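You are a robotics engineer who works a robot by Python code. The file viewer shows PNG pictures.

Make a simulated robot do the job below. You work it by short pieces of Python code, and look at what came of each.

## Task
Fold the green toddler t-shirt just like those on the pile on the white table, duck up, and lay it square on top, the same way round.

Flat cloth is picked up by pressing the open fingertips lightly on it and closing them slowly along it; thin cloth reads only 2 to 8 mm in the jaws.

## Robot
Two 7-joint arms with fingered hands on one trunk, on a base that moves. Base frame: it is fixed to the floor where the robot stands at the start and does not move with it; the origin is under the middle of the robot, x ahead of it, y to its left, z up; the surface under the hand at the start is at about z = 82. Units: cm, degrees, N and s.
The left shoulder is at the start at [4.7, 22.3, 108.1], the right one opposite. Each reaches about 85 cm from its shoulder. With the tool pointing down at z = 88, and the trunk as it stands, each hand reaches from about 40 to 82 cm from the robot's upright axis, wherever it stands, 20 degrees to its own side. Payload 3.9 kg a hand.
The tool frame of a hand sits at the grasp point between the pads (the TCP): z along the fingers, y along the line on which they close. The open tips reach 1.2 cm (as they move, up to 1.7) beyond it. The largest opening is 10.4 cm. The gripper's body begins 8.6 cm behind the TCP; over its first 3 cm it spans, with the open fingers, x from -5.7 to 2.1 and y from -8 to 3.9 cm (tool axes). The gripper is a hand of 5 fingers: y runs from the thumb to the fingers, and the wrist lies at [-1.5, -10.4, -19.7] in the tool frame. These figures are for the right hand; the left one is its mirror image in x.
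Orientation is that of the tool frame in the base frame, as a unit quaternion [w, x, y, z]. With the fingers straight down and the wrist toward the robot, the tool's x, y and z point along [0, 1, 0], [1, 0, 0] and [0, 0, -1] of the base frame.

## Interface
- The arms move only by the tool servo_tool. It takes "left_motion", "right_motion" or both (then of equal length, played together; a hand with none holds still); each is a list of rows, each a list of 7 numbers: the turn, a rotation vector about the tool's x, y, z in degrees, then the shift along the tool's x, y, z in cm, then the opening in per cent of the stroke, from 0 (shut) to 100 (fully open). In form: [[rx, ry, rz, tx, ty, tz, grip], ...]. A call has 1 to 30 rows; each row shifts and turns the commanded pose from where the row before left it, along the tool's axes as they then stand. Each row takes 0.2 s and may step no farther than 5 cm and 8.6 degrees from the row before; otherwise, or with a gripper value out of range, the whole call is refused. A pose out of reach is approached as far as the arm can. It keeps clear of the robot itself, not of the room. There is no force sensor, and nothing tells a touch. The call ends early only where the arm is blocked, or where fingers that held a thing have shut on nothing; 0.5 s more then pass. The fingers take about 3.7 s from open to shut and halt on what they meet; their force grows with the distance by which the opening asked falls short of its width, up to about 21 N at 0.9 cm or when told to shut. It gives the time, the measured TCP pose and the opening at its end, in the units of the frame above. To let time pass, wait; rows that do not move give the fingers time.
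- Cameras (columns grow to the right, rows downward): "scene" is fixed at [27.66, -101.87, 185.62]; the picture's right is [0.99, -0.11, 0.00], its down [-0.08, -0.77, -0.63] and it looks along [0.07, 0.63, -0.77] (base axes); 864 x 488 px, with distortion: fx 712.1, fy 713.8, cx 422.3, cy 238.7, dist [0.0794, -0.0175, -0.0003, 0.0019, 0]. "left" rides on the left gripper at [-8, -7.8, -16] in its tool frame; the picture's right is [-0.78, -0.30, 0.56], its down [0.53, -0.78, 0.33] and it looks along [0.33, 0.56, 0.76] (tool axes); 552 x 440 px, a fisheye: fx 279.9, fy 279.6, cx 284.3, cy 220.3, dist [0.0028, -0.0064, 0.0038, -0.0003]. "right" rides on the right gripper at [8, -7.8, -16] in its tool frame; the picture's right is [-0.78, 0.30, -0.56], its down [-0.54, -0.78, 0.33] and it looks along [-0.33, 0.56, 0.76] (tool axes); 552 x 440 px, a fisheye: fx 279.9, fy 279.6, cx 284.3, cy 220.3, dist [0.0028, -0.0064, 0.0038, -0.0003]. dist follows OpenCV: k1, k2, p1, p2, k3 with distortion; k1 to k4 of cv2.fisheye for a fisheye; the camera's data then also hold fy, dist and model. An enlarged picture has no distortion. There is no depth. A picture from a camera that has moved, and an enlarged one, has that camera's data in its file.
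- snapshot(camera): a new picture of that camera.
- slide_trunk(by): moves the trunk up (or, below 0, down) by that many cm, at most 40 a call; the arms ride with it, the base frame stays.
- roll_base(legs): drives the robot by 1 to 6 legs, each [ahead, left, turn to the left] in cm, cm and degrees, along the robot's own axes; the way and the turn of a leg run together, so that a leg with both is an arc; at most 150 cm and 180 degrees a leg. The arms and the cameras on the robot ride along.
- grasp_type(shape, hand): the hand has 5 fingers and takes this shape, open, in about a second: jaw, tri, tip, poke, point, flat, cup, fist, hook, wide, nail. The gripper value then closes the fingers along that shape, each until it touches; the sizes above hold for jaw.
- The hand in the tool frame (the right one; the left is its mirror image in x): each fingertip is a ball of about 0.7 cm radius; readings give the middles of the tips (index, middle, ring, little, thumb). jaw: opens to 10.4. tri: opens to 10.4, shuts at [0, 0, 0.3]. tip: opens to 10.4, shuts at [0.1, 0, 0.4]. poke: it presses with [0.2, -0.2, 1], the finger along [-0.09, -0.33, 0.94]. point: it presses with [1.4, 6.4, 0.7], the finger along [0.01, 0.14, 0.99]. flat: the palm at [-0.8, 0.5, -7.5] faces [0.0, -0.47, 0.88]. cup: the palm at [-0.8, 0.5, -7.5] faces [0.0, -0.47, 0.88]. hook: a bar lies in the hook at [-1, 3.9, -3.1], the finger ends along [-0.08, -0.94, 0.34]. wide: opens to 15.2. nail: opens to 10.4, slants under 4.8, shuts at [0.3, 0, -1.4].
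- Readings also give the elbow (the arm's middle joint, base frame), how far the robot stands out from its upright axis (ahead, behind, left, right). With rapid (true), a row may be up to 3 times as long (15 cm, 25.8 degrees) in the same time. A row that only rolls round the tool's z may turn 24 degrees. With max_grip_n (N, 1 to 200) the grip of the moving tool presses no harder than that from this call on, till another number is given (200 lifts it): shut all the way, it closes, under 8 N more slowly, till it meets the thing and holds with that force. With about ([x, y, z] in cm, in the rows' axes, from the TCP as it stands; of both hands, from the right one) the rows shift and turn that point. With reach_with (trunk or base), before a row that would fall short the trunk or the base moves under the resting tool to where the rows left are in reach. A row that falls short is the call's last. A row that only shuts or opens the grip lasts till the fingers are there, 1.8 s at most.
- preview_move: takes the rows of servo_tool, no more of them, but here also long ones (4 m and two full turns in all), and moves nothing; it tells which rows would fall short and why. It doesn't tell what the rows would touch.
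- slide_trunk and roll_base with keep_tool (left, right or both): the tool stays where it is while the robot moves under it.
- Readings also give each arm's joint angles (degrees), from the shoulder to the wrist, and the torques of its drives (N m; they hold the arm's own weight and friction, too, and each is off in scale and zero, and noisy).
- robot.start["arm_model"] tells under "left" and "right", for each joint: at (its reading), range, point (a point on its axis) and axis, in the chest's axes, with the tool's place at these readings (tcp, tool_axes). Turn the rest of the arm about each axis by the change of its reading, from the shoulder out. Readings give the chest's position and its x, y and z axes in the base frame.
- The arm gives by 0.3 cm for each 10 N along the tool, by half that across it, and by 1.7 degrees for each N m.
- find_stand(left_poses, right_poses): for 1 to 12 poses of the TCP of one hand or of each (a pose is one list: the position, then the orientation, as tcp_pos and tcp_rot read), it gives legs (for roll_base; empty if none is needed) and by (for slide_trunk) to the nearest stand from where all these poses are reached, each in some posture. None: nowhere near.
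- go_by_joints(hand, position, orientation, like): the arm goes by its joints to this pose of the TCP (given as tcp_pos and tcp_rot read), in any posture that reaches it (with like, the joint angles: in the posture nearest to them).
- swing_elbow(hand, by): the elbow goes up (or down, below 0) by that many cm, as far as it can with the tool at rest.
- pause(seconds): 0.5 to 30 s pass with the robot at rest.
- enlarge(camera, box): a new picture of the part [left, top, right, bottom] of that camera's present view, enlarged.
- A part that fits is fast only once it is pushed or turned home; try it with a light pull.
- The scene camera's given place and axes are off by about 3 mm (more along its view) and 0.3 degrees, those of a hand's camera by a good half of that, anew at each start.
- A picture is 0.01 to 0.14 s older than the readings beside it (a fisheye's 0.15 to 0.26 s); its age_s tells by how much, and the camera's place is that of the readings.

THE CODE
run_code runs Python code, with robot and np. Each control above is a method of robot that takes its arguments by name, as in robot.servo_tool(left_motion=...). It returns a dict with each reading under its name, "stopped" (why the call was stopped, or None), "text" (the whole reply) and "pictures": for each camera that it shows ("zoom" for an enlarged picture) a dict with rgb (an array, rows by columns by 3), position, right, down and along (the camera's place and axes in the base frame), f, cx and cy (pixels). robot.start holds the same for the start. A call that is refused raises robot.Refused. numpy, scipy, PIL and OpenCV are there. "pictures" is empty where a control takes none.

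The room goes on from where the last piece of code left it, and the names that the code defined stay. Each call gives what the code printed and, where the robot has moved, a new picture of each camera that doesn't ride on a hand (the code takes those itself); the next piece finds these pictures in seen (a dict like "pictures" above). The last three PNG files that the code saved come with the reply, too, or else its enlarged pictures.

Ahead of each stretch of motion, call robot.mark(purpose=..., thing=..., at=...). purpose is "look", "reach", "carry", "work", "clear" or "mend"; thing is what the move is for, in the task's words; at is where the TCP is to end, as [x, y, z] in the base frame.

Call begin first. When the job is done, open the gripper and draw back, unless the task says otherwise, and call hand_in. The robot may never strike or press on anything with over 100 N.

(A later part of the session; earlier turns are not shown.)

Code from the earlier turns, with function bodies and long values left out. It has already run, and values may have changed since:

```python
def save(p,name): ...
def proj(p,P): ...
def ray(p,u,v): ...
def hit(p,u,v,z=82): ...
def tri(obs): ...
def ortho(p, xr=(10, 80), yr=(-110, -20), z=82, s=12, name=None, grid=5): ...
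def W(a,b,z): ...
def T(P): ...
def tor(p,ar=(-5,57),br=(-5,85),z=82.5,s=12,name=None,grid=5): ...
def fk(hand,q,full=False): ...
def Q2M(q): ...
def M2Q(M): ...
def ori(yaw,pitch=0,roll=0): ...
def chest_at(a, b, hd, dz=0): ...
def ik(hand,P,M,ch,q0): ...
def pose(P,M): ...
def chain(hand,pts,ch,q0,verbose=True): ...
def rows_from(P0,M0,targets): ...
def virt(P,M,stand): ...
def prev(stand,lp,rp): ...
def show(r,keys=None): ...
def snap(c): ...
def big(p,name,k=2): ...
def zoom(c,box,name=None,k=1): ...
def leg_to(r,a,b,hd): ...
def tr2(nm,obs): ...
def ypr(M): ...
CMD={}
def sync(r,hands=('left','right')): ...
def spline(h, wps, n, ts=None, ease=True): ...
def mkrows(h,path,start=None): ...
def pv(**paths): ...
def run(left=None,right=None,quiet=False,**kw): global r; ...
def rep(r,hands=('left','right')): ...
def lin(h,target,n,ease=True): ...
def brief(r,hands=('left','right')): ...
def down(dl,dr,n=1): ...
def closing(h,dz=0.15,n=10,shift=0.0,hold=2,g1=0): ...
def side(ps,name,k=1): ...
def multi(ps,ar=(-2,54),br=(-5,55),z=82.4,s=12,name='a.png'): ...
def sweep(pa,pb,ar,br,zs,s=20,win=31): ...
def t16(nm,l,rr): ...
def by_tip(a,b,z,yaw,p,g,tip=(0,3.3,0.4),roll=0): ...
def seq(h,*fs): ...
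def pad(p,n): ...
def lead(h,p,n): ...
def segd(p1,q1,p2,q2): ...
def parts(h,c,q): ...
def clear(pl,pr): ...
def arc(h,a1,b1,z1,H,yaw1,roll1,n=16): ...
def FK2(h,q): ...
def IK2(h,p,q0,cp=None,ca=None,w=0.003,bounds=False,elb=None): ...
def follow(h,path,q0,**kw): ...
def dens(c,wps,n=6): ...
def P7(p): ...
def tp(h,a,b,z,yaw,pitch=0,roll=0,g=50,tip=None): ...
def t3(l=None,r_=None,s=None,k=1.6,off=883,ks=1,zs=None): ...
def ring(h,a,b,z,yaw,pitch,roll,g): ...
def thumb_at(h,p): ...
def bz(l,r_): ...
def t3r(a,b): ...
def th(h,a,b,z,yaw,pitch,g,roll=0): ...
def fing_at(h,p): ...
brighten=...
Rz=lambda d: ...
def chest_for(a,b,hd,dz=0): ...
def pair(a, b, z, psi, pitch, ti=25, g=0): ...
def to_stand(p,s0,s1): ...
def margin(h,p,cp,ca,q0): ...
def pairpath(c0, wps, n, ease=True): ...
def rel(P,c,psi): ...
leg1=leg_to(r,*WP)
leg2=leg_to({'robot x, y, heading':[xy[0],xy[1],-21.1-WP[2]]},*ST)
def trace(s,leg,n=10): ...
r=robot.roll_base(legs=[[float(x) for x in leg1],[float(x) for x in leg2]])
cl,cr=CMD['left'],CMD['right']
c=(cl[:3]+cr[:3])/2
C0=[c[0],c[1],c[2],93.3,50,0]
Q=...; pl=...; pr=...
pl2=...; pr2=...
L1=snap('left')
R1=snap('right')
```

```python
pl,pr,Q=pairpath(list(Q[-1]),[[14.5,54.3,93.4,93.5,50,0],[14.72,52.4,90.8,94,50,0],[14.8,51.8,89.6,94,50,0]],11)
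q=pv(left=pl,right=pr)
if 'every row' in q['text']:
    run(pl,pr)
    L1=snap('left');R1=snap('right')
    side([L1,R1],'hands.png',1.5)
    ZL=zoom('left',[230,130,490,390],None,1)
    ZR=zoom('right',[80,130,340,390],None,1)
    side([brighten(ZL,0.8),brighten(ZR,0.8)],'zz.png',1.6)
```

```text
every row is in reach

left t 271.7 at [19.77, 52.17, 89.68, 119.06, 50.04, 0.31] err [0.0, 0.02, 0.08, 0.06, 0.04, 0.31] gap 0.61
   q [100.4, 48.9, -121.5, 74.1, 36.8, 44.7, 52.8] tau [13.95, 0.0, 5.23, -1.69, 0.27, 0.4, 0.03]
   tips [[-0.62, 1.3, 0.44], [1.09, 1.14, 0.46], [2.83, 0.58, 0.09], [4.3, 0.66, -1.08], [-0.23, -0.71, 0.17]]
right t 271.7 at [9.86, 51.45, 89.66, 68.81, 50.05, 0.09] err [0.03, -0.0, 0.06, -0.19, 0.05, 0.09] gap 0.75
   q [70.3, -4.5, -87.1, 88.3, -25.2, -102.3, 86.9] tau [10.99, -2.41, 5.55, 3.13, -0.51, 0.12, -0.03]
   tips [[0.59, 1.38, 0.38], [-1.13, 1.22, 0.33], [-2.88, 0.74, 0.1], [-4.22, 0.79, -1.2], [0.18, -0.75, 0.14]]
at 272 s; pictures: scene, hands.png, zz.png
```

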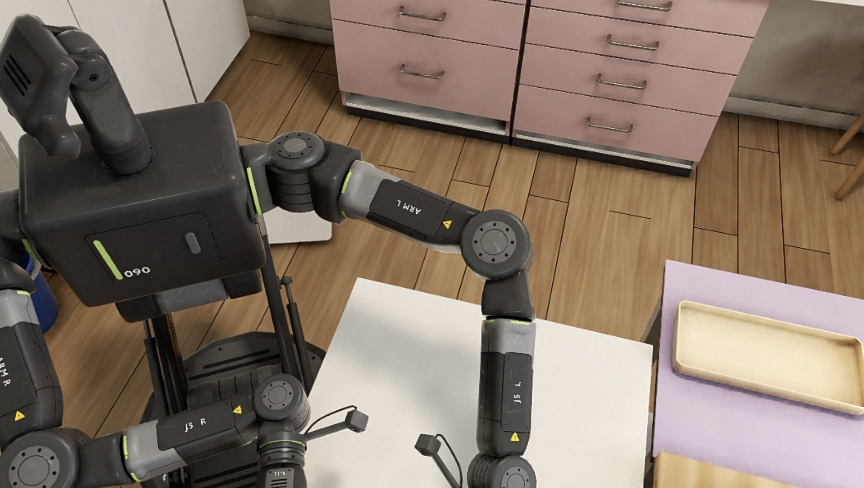

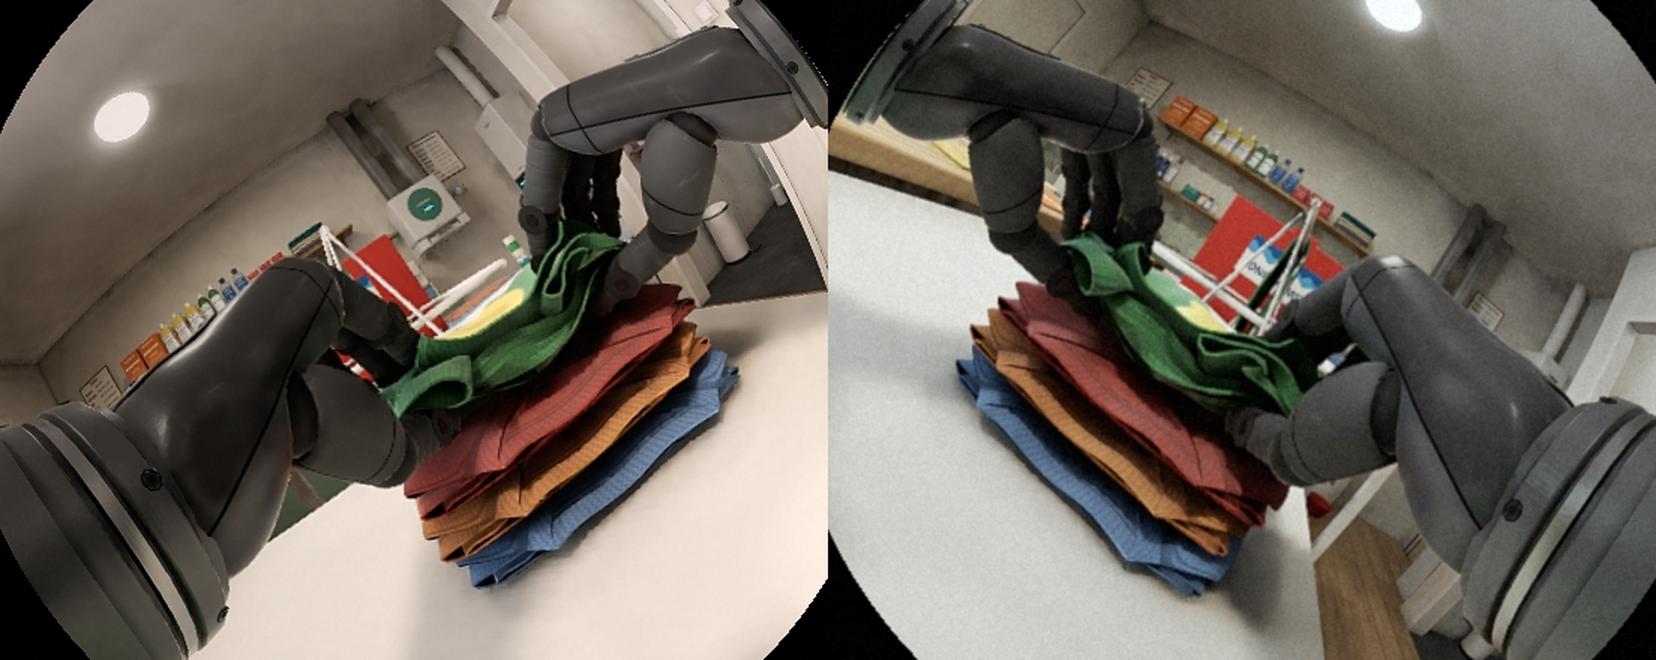

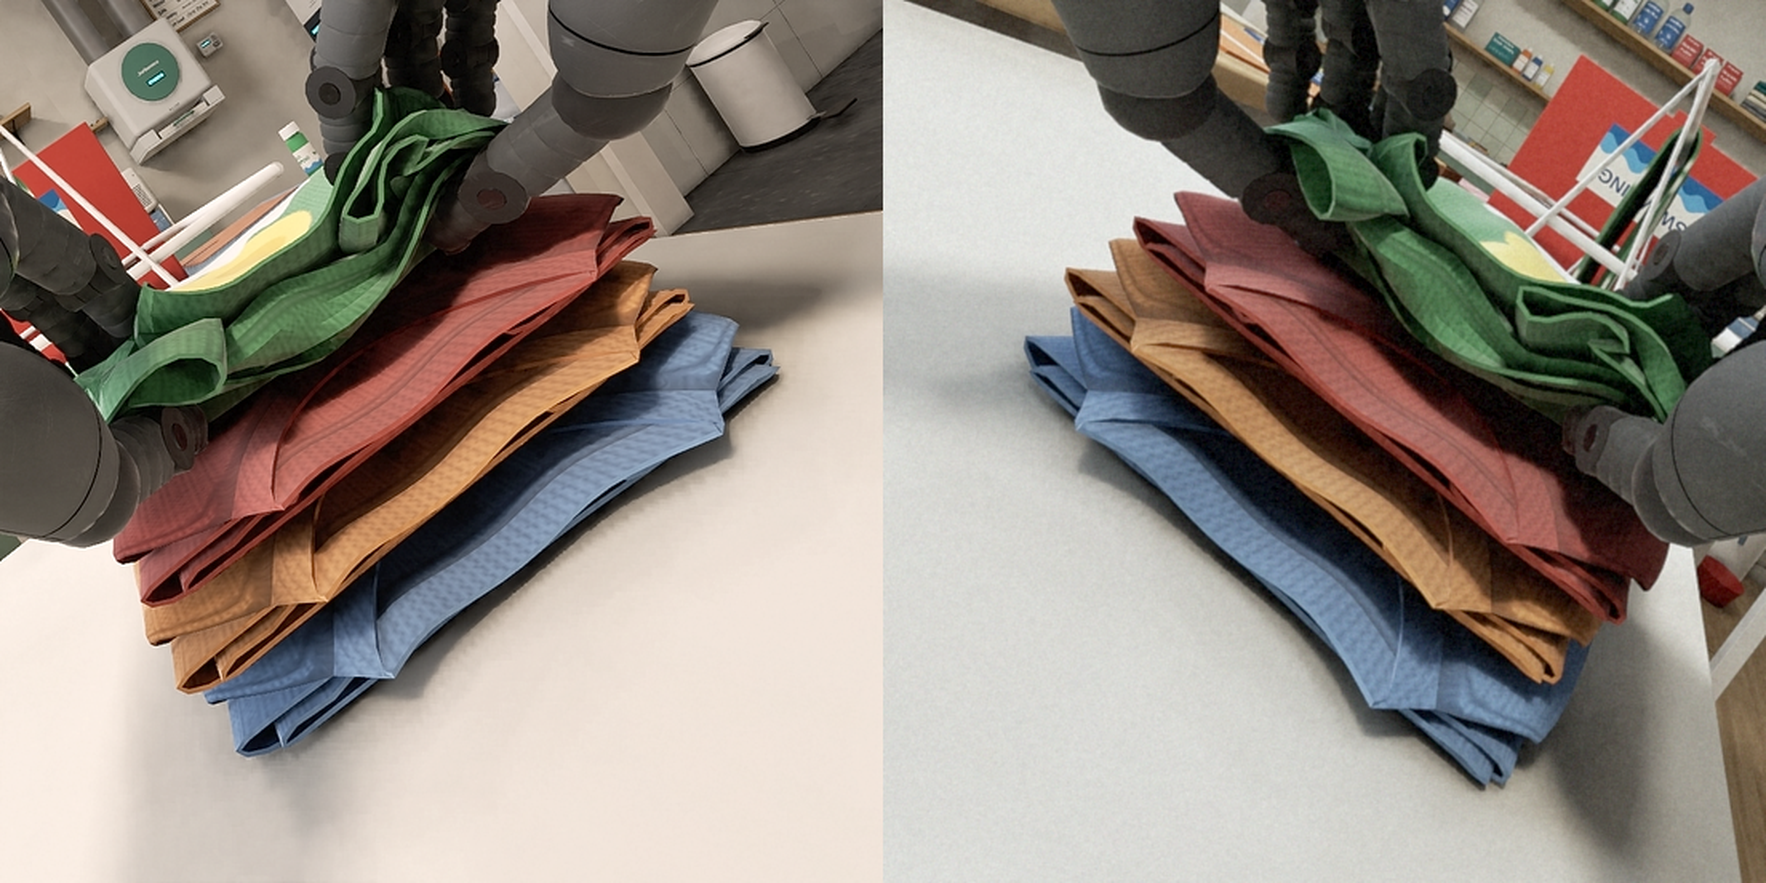

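```python
robot.mark(purpose="clear",thing="folded green t-shirt on the pile",at=[float(x) for x in W(6,43,101)])
def release(h,sg):
    c=CMD[h]; t0=T(W(*c[:3])+ori(*c[3:6])@np.array([0,-0.8,0.28])); yaw=c[3]
    out=[th(h,t0[0],t0[1],t0[2]+0.25*u,yaw,50,46*u) for u in np.arange(1,10)/9]
    for u in (0.06,0.2,0.4,0.6,0.8,1.0):
        out.append(th(h,t0[0]+(0.45+sg*1.3)*u,t0[1]-6.5*u,t0[2]+0.25+0.5*u,yaw,50,46+6*u))
    return np.array(out)
pl=seq('left',lambda h:release(h,1),lambda h:spline(h,[[22.5,44,93.5,119,42,0,52],[23.5,45,102,120,14,0,52]],13))
pr=seq('right',lambda h:release(h,-1),lambda h:spline(h,[[8.3,43.3,93.5,68,42,0,52],[7,44,102,64,14,0,52]],13))
print([thumb_at('right',p).tolist() for p in pr[8:20]])
q=pv(left=pl,right=pr); clear(pl,pr)
```

```text
[[9.7, 51.2, 89.0], [9.7, 50.8, 89.1], [9.6, 49.9, 89.1], [9.4, 48.6, 89.2], [9.2, 47.3, 89.3], [9.0, 46.0, 89.4], [8.9, 44.7, 89.5], [8.6, 44.0, 89.7], [8.3, 43.0, 89.9], [7.8, 41.8, 90.3], [7.4, 41.1, 90.9], [7.1, 41.0, 91.6]]
every row is in reach

min clearance (np.float64(3.8), 8, 'fing', 'fing') end (np.float64(8.9), 27, 'cam', 'cam')
at 272 s; pictures: scene
```

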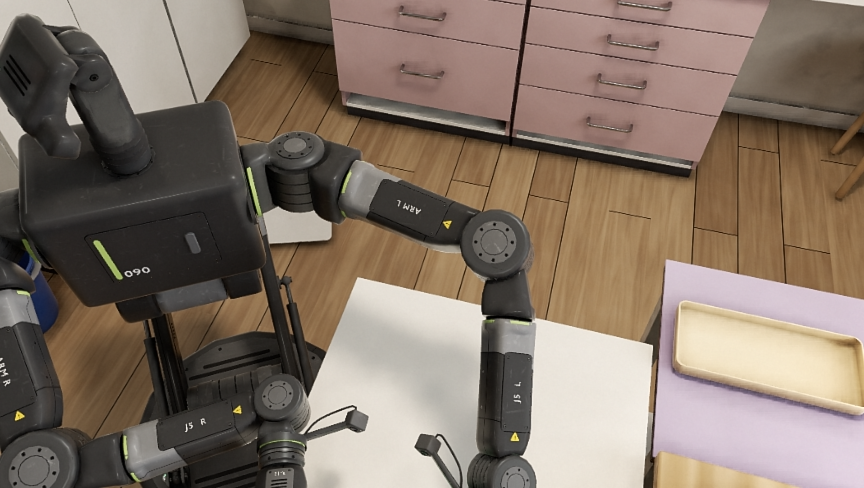

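```python
run(pl[:12],pr[:12])
ZL=zoom('left',[230,130,490,390],None,1)
ZR=zoom('right',[80,130,340,390],None,1)
side([brighten(ZL,0.8),brighten(ZR,0.8)],'zz.png',1.6)
```

```text
left t 275.3 at [19.7, 50.93, 91.88, 119.05, 49.69, 0.14] err [0.01, -0.01, -0.08, 0.05, -0.31, 0.14] gap 5.1
   q [104.2, 52.1, -122.3, 78.6, 34.9, 42.8, 55.2] tau [16.1, 0.07, 6.76, -0.74, 0.52, 0.64, 0.03]
   tips [[-0.66, 3.16, 0.33], [0.98, 3.18, 0.38], [2.79, 3.29, 0.01], [4.33, 3.38, -1.25], [0.0, -3.38, 0.32]]
right t 275.3 at [10.06, 50.41, 91.91, 68.81, 49.9, 0.09] err [-0.01, 0.06, -0.05, -0.19, -0.1, 0.09] gap 4.93
   q [72.2, -5.8, -85.8, 90.0, -23.7, -104.7, 84.6] tau [12.04, -2.65, 6.29, 2.54, -1.4, 0.1, 0.0]
   tips [[0.57, 3.15, 0.44], [-1.08, 3.26, 0.42], [-2.71, 3.21, 0.01], [-4.33, 3.41, -1.15], [0.05, -3.36, 0.25]]
at 275 s; pictures: scene, zz.png
```

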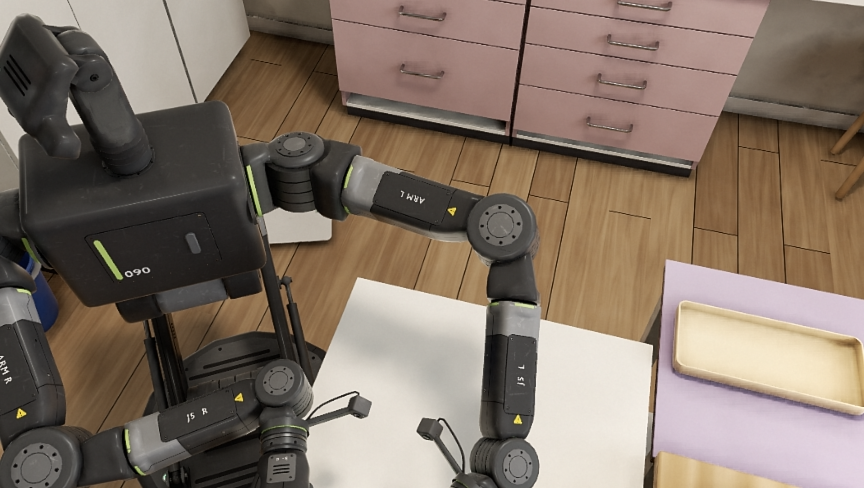

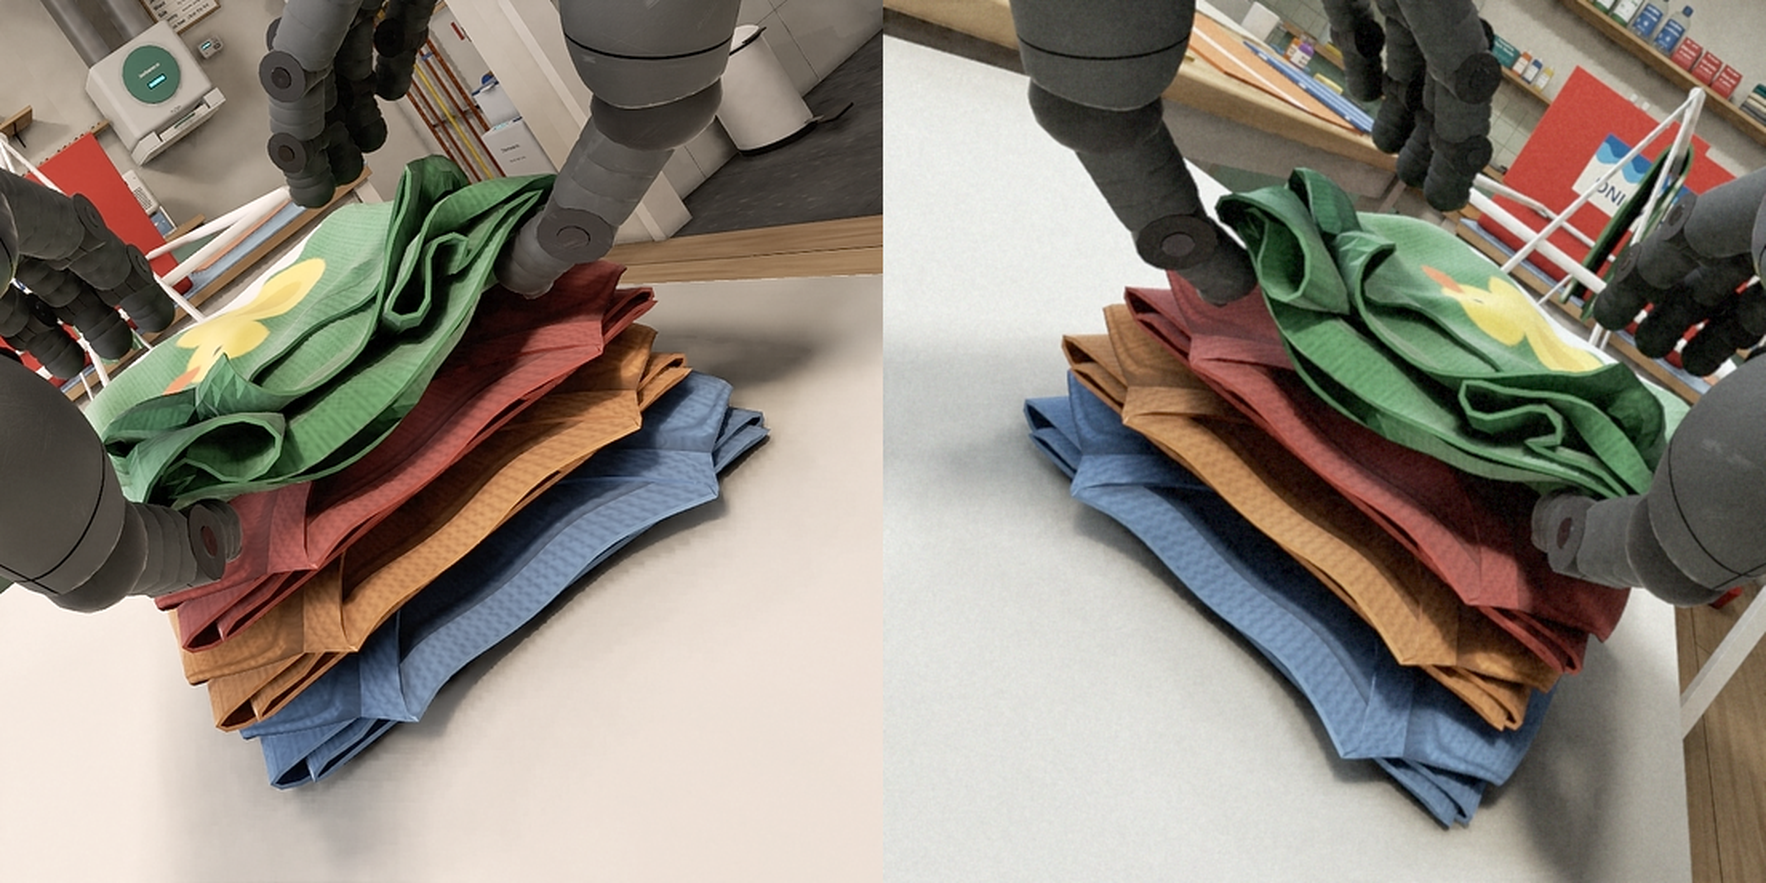

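```python
run(pl[12:],pr[12:])
L1=snap('left');R1=snap('right')
side([L1,R1],'hands.png',1.5)
multi([R1,L1],ar=(-2,32),br=(40,74),s=24,z=89,name='top.png')
```

```text
left t 279.8 at [23.61, 44.97, 102.0, 119.79, 14.14, 0.24] err [0.11, -0.03, 0.0, -0.21, 0.14, 0.24] gap 5.39
   q [134.6, 49.2, -131.6, 76.8, -21.2, 52.2, 118.1] tau [14.73, -4.17, 6.58, -2.56, 0.73, -0.48, -0.02]
   tips [[-0.57, 3.41, 0.35], [1.06, 3.46, 0.4], [2.76, 3.42, -0.04], [4.34, 3.66, -1.23], [0.08, -3.47, 0.32]]
right t 279.8 at [7.03, 43.99, 101.93, 64.05, 14.02, -0.02] err [0.03, -0.01, -0.07, 0.05, 0.02, -0.02] gap 5.37
   q [113.2, -2.8, -86.1, 94.4, 55.5, -102.2, 97.7] tau [12.05, 1.5, 6.92, -1.82, -1.24, -0.12, 0.04]
   tips [[0.61, 3.44, 0.48], [-1.09, 3.4, 0.4], [-2.68, 3.41, 0.02], [-4.33, 3.63, -1.19], [0.05, -3.44, 0.23]]
at 280 s; pictures: scene, hands.png, top.png
```

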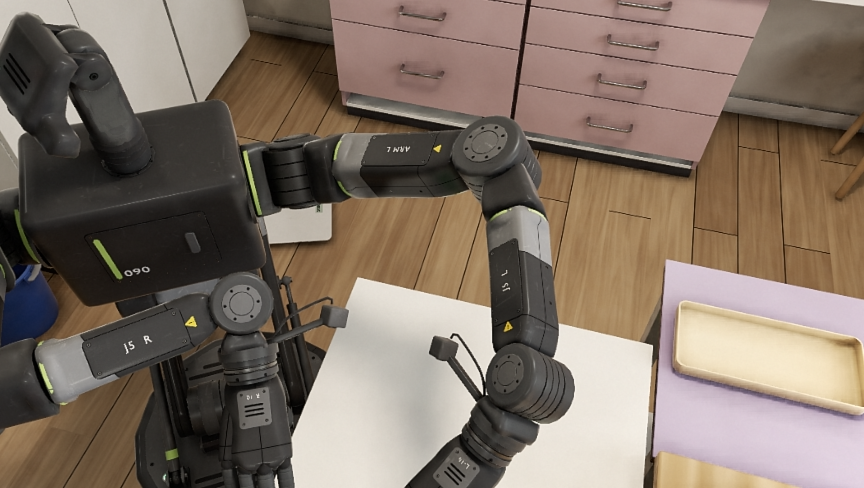

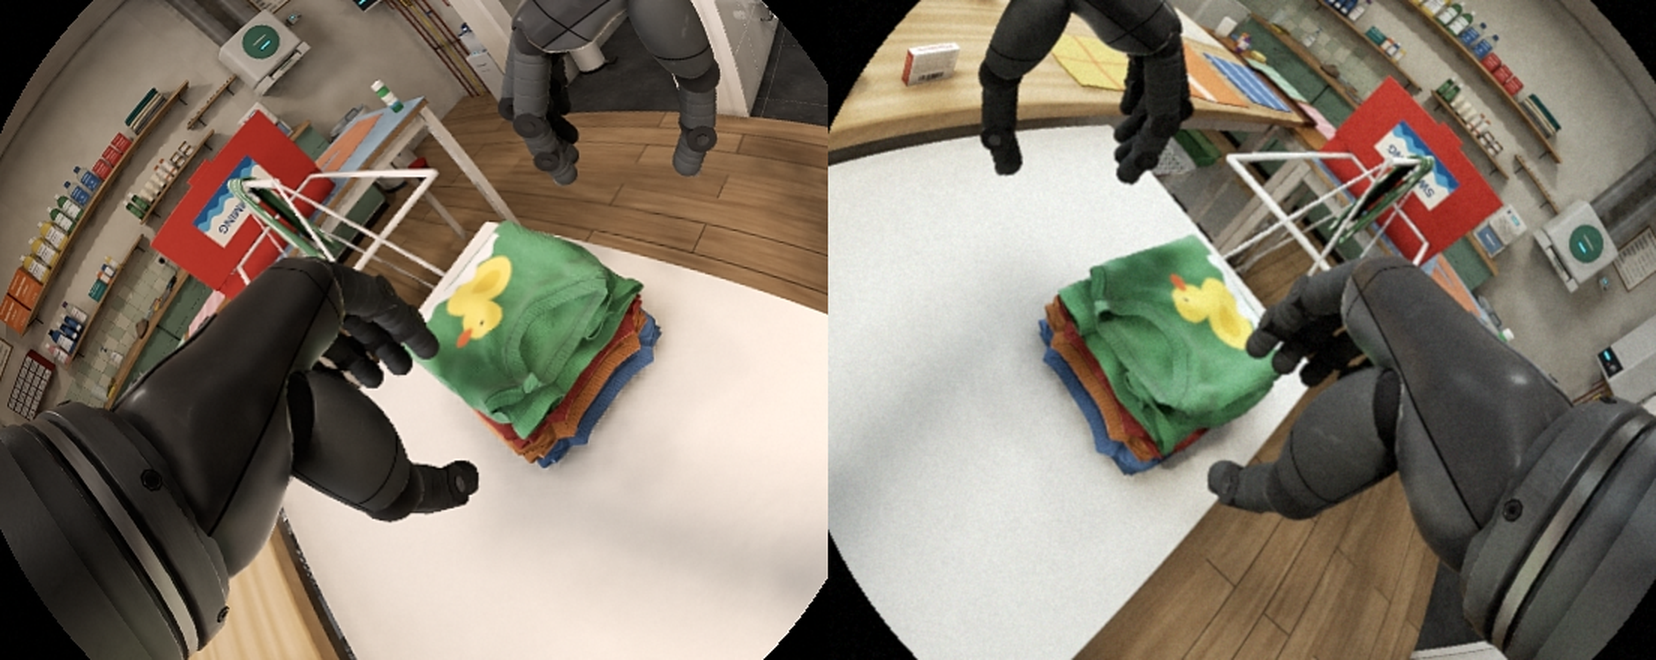

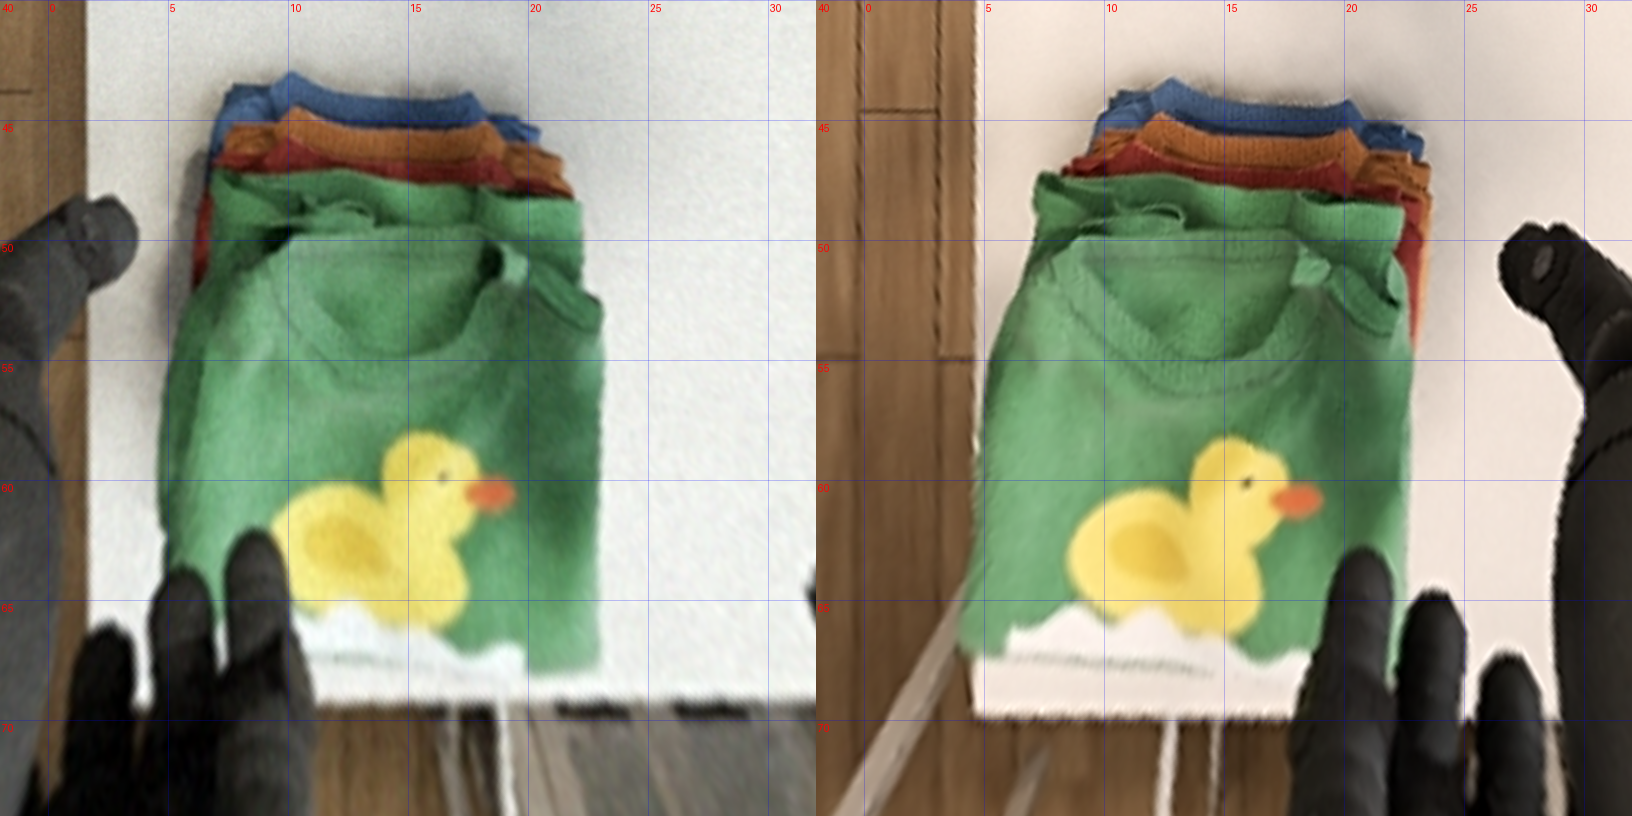

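```python
ZL=zoom('left',[270,135,460,325],None,1)
ZR=zoom('right',[125,140,315,330],None,1)
side([ZL,ZR],'zz.png',1.7)
```

```text
at 280 s; pictures: zz.png
```

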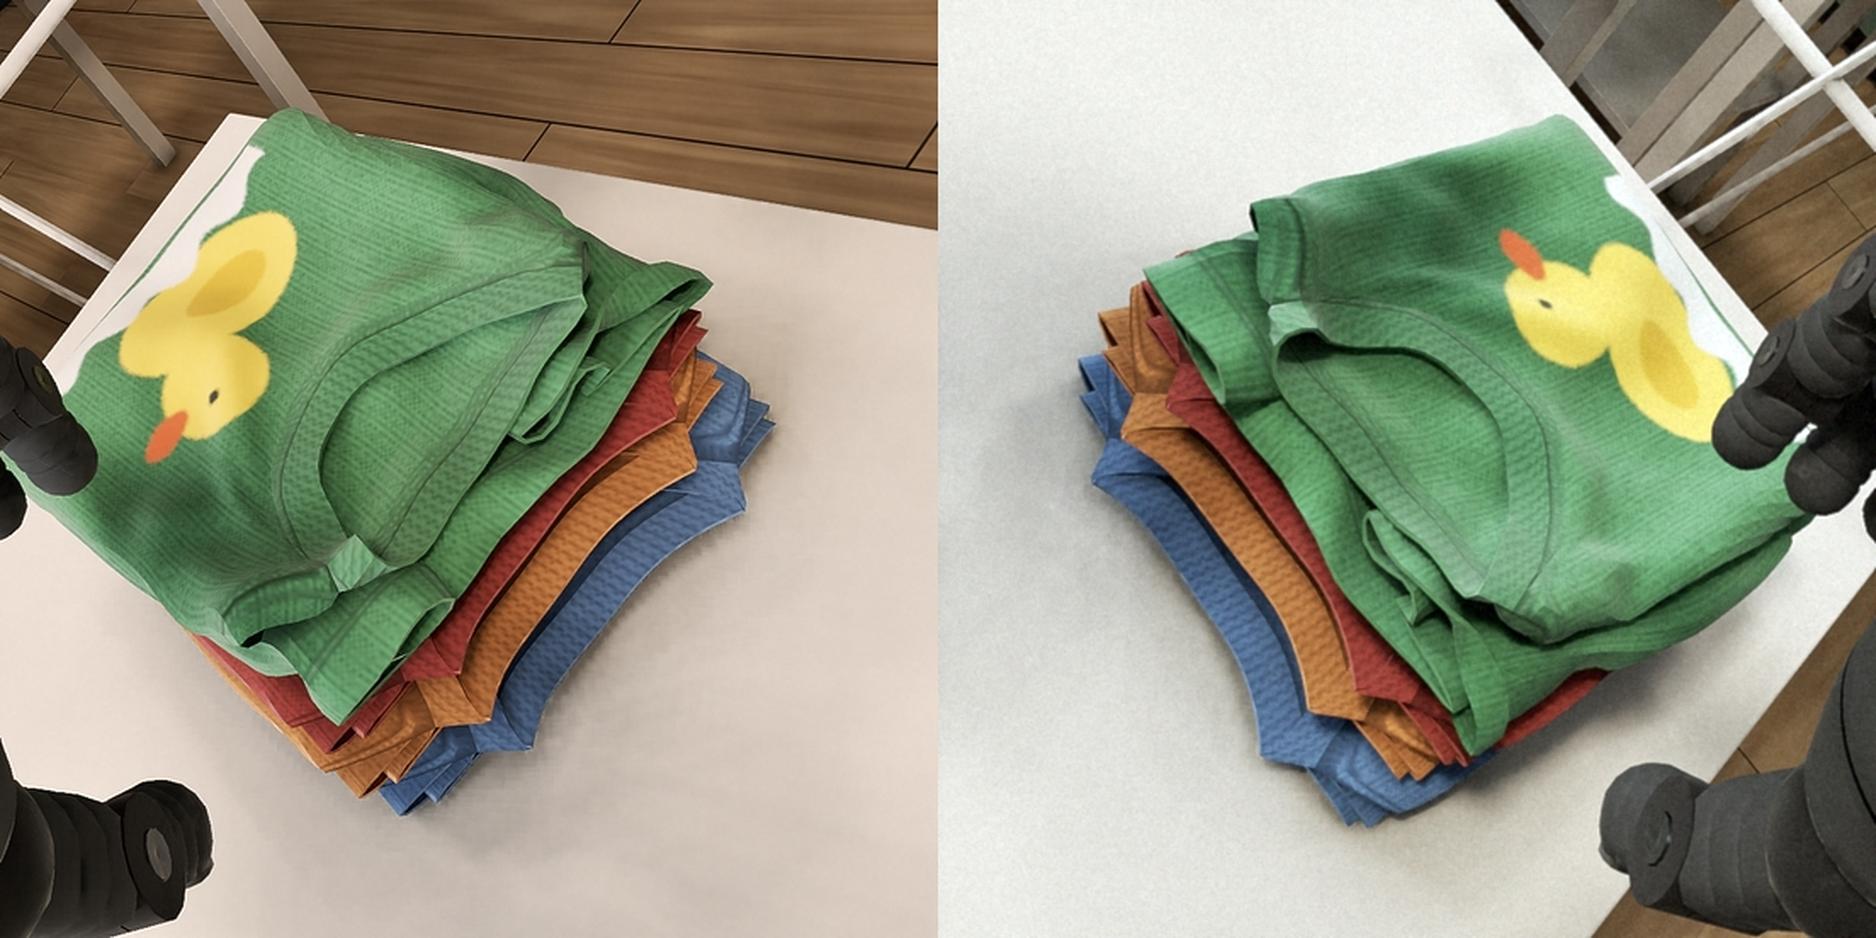

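```python
k=dict(k=1.7,off=938)
for nm,l,r_ in [('eye',(213,397),(1545,303)),('beak',(150,462),(1503,230)),('Rtip',(583,312),(1478,597)),('Ltip',(355,536),(1322,326)),('Lsh',(243,643),(1252,205)),
                ('Lhem',(340,723),(1144,270)),('Rhem',(712,285),(1474,756)),('Lflap',(452,603),(1226,402)),('Rflap',(527,443),(1372,513)),('neck',(325,410),(1460,385)),
                ('redRtip',(672,422),(1360,690)),('redLtip',(460,672),(1168,405)),('orRtip',(695,468),(1310,712)),('orLtip',(490,720),(1121,436)),('blRtip',(745,510),(1260,757)),('blLtip',(531,748),(1092,481)),('wing',(227,285),(1670,368))]:
    print(nm,t3(l,r_,**k))
for z in (89.5,90.5):
    print(z,'foldR',np.round(T(hit(ZL,282/1.7,108/1.7,z)),1),'waveR',np.round(T(hit(ZL,252/1.7,145/1.7,z)),1),'foldL',np.round(T(hit(ZR,(1566-938)/1.7,116/1.7,z)),1),'waveL',np.round(T(hit(ZR,(1620-938)/1.7,176/1.7,z)),1))
```

```text
eye (array([16.2, 59.1, 89.7]), array([0., 0.]))
beak (array([19.1, 60. , 89.5]), array([0., 0.]))
Rtip (array([ 9.8, 48.9, 90.5]), array([0.1, 0.1]))
Ltip (array([18.1, 50.4, 90.7]), array([0.1, 0.1]))
Lsh (array([22.2, 51.4, 90.5]), array([0., 0.]))
Lhem (array([22.4, 48.9, 88.4]), array([0., 0.]))
Rhem (array([ 6.7, 47.9, 87.6]), array([0., 0.]))
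Lflap (array([18.1, 48.2, 88.5]), array([0., 0.]))
Rflap (array([13.4, 48.8, 89.2]), array([0.2, 0.2]))
neck (array([15.1, 54.1, 90. ]), array([0.3, 0.3]))
redRtip (array([ 9.9, 47.8, 85.5]), array([0.1, 0.1]))
redLtip (array([19.3, 48.1, 86.5]), array([0., 0.]))
orRtip (array([10.4, 47.3, 83.7]), array([0., 0.]))
orLtip (array([19.8, 47.7, 84.3]), array([0., 0.]))
blRtip (array([10.3, 46.4, 81.7]), array([0., 0.]))
blLtip (array([19.7, 47.4, 82.1]), array([0., 0.]))
wing (array([12.1, 62.5, 89.3]), array([0., 0.]))
89.5 foldR [ 4.4 66.  89.5] waveR [ 6.3 66.2 89.5] foldL [22.5 67.1 89.5] waveL [19.4 67.4 89.5]
90.5 foldR [ 5.1 64.7 90.5] waveR [ 6.9 64.8 90.5] foldL [22.  65.7 90.5] waveL [19.  66.  90.5]
at 280 s; pictures: none, as the robot has not moved
```

```python
def mid(h,a,b,z,yaw,pitch,roll,g): return tp(h,a,b,z,yaw,pitch,roll,g)
best=None
for yaw,roll in ((100,4),(95,4),(90,4),(85,4),(95,12)):
    y=np.array([np.cos(np.radians(yaw)),np.sin(np.radians(yaw))]); x=np.array([y[1],-y[0]])
    m=np.array([18.7,53.4])+5.6*y-1.1*x
    A=mid('right',m[0],m[1],88.7,yaw,-11,roll,40); B=mid('right',m[0],m[1],88.7,yaw,-4.5,roll,88)
    A1=list(A); A1[2]+=4.5
    pr=spline('right',[[12,51,99,(64+yaw)/2,0,roll/2,44],A1,A],18)
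    pl=spline('left',[[33,30,104,120,14,0,52]],18)
    print(yaw,roll,np.round(A,1),thumb_at('right',A),thumb_at('right',B),np.round(m,1))
    q=pv(left=np.vstack([pl,[pl[-1]]]),right=np.vstack([pr,[B]])); clear(pl,pr)
```

```text
100 4 [ 18.2  56.3  89.7 100.  -11.    4.   40. ] [18.7 53.4 90. ] [19.6 48.5 89.7] [16.6 58.7]
right hand would fall short: row 11, 12, 13, 14 (row 11: joint 2 at its end (1 is at the shoulder); short by 0.9 cm and 2.0 degrees; no clear posture reaches the last pose from here; it does with the base 10.0 cm ahead and 0.0 to the left; it does with the tool turned by [-15.0, -26.0, -2.0] degrees about the base axes; with reach_with the robot looks for a place from which the rows are in reach)

min clearance (np.float64(6.9), 7, 'palm', 'cam') end (np.float64(16.1), 17, 'fing', 'fore')
95 4 [ 18.4  56.3  89.7  95.  -11.    4.   40. ] [18.7 53.4 90. ] [19.1 48.4 89.7] [17.1 58.9]
right hand would fall short: row 11, 12, 13, 14 (row 11: joint 2 at its end (1 is at the shoulder); short by 0.6 cm and 1.0 degrees; no clear posture reaches the last pose from here; it does with the base 10.0 cm ahead and 0.0 to the left; it does with the tool turned by [-13.0, -27.0, -2.0] degrees about the base axes; with reach_with the robot looks for a place from which the rows are in reach)

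min clearance (np.float64(7.1), 7, 'palm', 'cam') end (np.float64(15.8), 17, 'fing', 'cam')
90 4 [ 18.7  56.3  89.7  90.  -11.    4.   40. ] [18.7 53.4 90. ] [18.7 48.4 89.7] [17.6 59. ]
right hand would fall short: row 12, 13, 14 (row 12: joint 2 at its end (1 is at the shoulder); short by 1.9 cm and 3.0 degrees; no clear posture reaches the last pose from here; it does with the base 10.0 cm ahead and 0.0 to the left; it does with the tool turned by [-11.0, -28.0, -2.0] degrees about the base axes; with reach_with the robot looks for a place from which the rows are in reach)

min clearance (np.float64(7.4), 7, 'palm', 'cam') end (np.float64(15.2), 17, 'fing', 'cam')
85 4 [ 18.9  56.3  89.7  85.  -11.    4.   40. ] [18.7 53.4 90. ] [18.3 48.4 89.7] [18.1 59.1]
right hand would fall short: row 12, 13, 14 (row 12: joint 2 at its end (1 is at the shoulder); short by 1.8 cm and 3.0 degrees; no clear posture reaches the last pose from here; it does with the base 10.0 cm ahead and 0.0 to the left; it does with the tool turned by [-8.0, -29.0, -2.0] degrees about the base axes; with reach_with the robot looks for a place from which the rows are in reach)

min clearance (np.float64(7.7), 7, 'palm', 'cam') end (np.float64(14.7), 17, 'fing', 'cam')
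95 12 [ 18.3  56.3  89.8  95.  -11.   12.   40. ] [18.6 53.5 90.1] [19.1 48.4 89.9] [17.1 58.9]
right hand would fall short: row 13, 14 (row 13: joint 2 at its end (1 is at the shoulder); short by 0.8 cm and 1.0 degrees; the last pose is in reach with the trunk moved by -5.0 cm; with reach_with the robot looks for a place from which the rows are in reach)

min clearance (np.float64(8.4), 1, 'cam', 'cam') end (np.float64(16.8), 17, 'fing', 'cam')
at 280 s; pictures: scene
```

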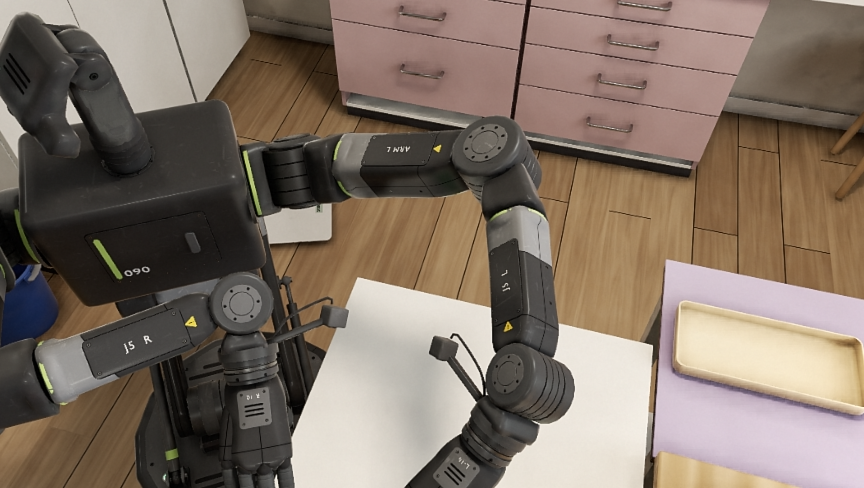

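```python
for yaw,roll in ((100,22),(96,25),(92,25)):
    y=np.array([np.cos(np.radians(yaw)),np.sin(np.radians(yaw))]); x=np.array([y[1],-y[0]])
    m=np.array([18.6,53.4])+5.7*y-2.6*x
    A=ring('right',m[0],m[1],88.5,yaw,-7,roll,40); B=ring('right',m[0],m[1],88.5,yaw,-2.5,roll,88)
    A1=list(A); A1[2]+=4.5
    pr=spline('right',[[12,51,99,(64+yaw)/2,3,roll*0.7,44],A1,A],18)
    pl=spline('left',[[33,30,104,120,14,0,52]],18)
    print(yaw,roll,np.round(A,1),thumb_at('right',A),thumb_at('right',B),np.round(m,1))
    q=pv(left=np.vstack([pl,[pl[-1]]]),right=np.vstack([pr,[B]])); clear(pl,pr)
```

```text
100 22 [ 18.   56.3  89.9 100.   -7.   22.   40. ] [18.6 53.5 89.9] [19.5 48.5 89.7] [15.  58.6]
every row is in reach

min clearance (np.float64(8.8), 0, 'cam', 'cam') end (np.float64(17.1), 17, 'fing', 'cam')
96 25 [18.2 56.4 90.  96.  -7.  25.  40. ] [18.6 53.5 90.1] [19.1 48.4 89.9] [15.4 58.8]
every row is in reach

min clearance (np.float64(8.9), 0, 'cam', 'cam') end (np.float64(17.6), 17, 'fing', 'cam')
92 25 [18.4 56.4 90.  92.  -7.  25.  40. ] [18.6 53.5 90.1] [18.8 48.4 89.9] [15.8 59. ]
every row is in reach

min clearance (np.float64(8.9), 0, 'cam', 'cam') end (np.float64(17.7), 17, 'fing', 'cam')
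at 280 s; pictures: scene
```

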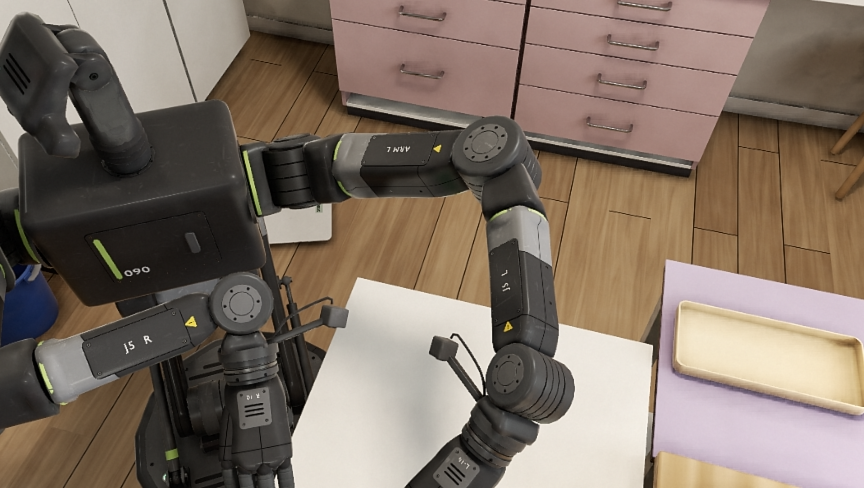

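```python
yaw,roll=100,22
y=np.array([np.cos(np.radians(yaw)),np.sin(np.radians(yaw))]); x=np.array([y[1],-y[0]])
m=np.array([18.5,53.4])+5.7*y-2.6*x
A=ring('right',m[0],m[1],88.5,yaw,-7,roll,40); A1=list(A); A1[2]+=4.5
pr=spline('right',[[12,51,99,82,3,roll*0.7,44],A1,A],18)
pl=spline('left',[[33,30,104,120,14,0,52]],18)
robot.mark(purpose="work",thing="green t-shirt: smooth the turned collar tip",at=[float(v) for v in W(*A[:3])])
run(pl,pr)
L1=snap('left');R1=snap('right')
side([L1,R1],'hands.png',1.5)
ZR=zoom('right',[170,160,370,360],'zr.png',1.5)
```

```text
left t 283.9 at [33.0, 29.95, 104.03, 119.84, 13.82, -0.16] err [0.0, -0.05, 0.03, -0.16, -0.18, -0.16] gap 5.39
   q [136.3, 69.2, -121.1, 71.5, -34.3, 75.9, 115.4] tau [10.72, -8.03, 6.56, -1.72, 0.88, -0.38, -0.03]
   tips [[-0.57, 3.41, 0.35], [1.06, 3.46, 0.4], [2.76, 3.42, -0.04], [4.34, 3.66, -1.23], [0.08, -3.47, 0.32]]
right t 283.9 at [17.98, 56.45, 90.52, 99.9, -6.26, 21.89] err [0.04, 0.14, 0.65, -0.1, 0.74, -0.11] gap 4.21
   q [98.0, -15.1, -87.5, 43.8, 53.7, -80.4, 112.1] tau [8.39, -0.68, 1.93, -0.28, 1.33, -0.43, -0.06]
   tips [[0.61, 2.76, 0.42], [-1.09, 2.65, 0.37], [-2.55, 2.69, -0.13], [-4.33, 3.14, -1.18], [-0.02, -2.9, 0.26]]
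Traceback (most recent call last):
  File "code131", line 12, in <module>
    ZR=zoom('right',[170,160,370,360],'zr.png',1.5)
  File "code9", line 4, in zoom
    if name: big(p,name,k)
             ~~~^^^^^^^^^^
  File "code8", line 9, in big
    im=Image.fromarray(p['rgb']); im.resize((im.width*k,im.height*k),Image.LANCZOS).save(name)
                                  ~~~~~~~~~^^^^^^^^^^^^^^^^^^^^^^^^^^^^^^^^^^^^^^^^
TypeError: 'float' object cannot be interpreted as an integer
at 284 s; pictures: scene, hands.png
```

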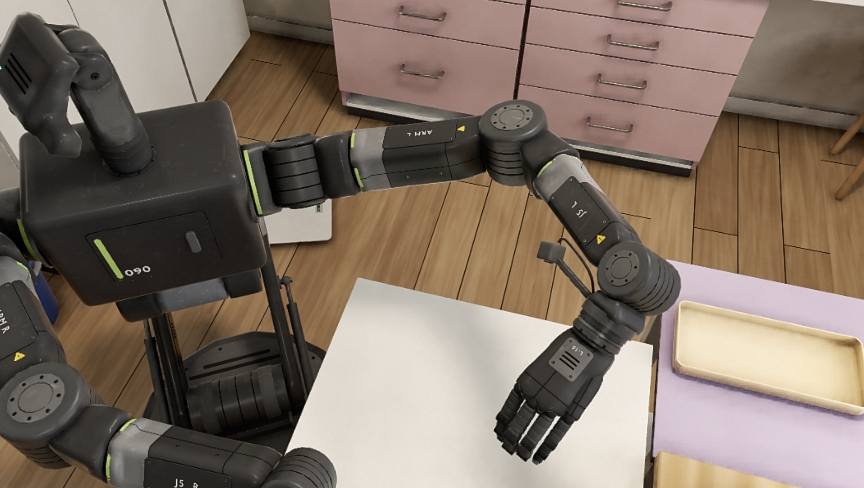

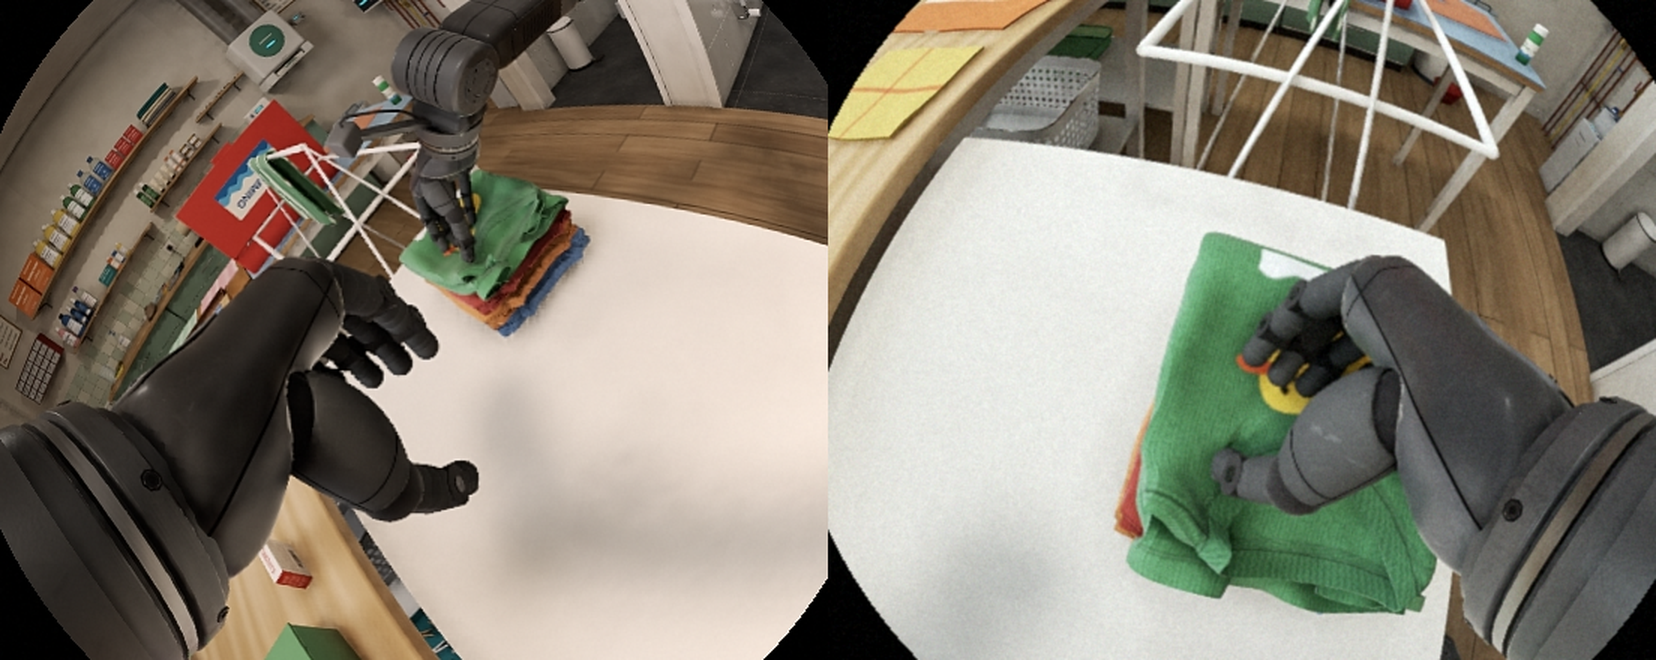

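```python
pr=[ring('right',m[0],m[1],88.75,yaw,-5.5,roll,40),ring('right',m[0],m[1],88.9,yaw,-4,roll,40)]
pr+=[ring('right',m[0],m[1],88.92,yaw,-3+2.5*u,roll,40+50*u) for u in np.linspace(0,1,14)[1:]]
pr=np.array(pr); print([thumb_at('right',p).tolist() for p in pr[::3]],thumb_at('right',pr[-1]))
q=pv(right=pr)
if 'every row' in q['text']:
    run(None,pr)
    ZL=zoom('left',[255,105,405,235],None,1)
    ZR=zoom('right',[160,210,390,440],None,1)
    side([ZL,ZR],'zz.png',1.6)
```

```text
[[18.6, 53.4, 90.1], [18.7, 52.6, 90.0], [18.9, 51.4, 89.9], [19.1, 50.2, 89.9], [19.3, 49.0, 89.8]] [19.5 48.2 89.8]
every row is in reach

right t 287.5 at [18.51, 53.6, 90.28, 99.89, 0.14, 21.94] err [0.1, -0.02, 0.28, -0.11, 0.64, -0.06] gap 9.57
   q [98.0, -17.7, -90.7, 48.3, 48.9, -84.3, 118.0] tau [11.17, 0.62, 3.29, -1.59, -0.02, -0.23, -0.02]
   tips [[0.61, 5.34, 0.35], [-1.13, 5.56, 0.44], [-2.74, 6.01, 0.03], [-4.24, 5.11, -1.63], [-0.04, -5.5, 0.27]]
at 288 s; pictures: scene, zz.png
```

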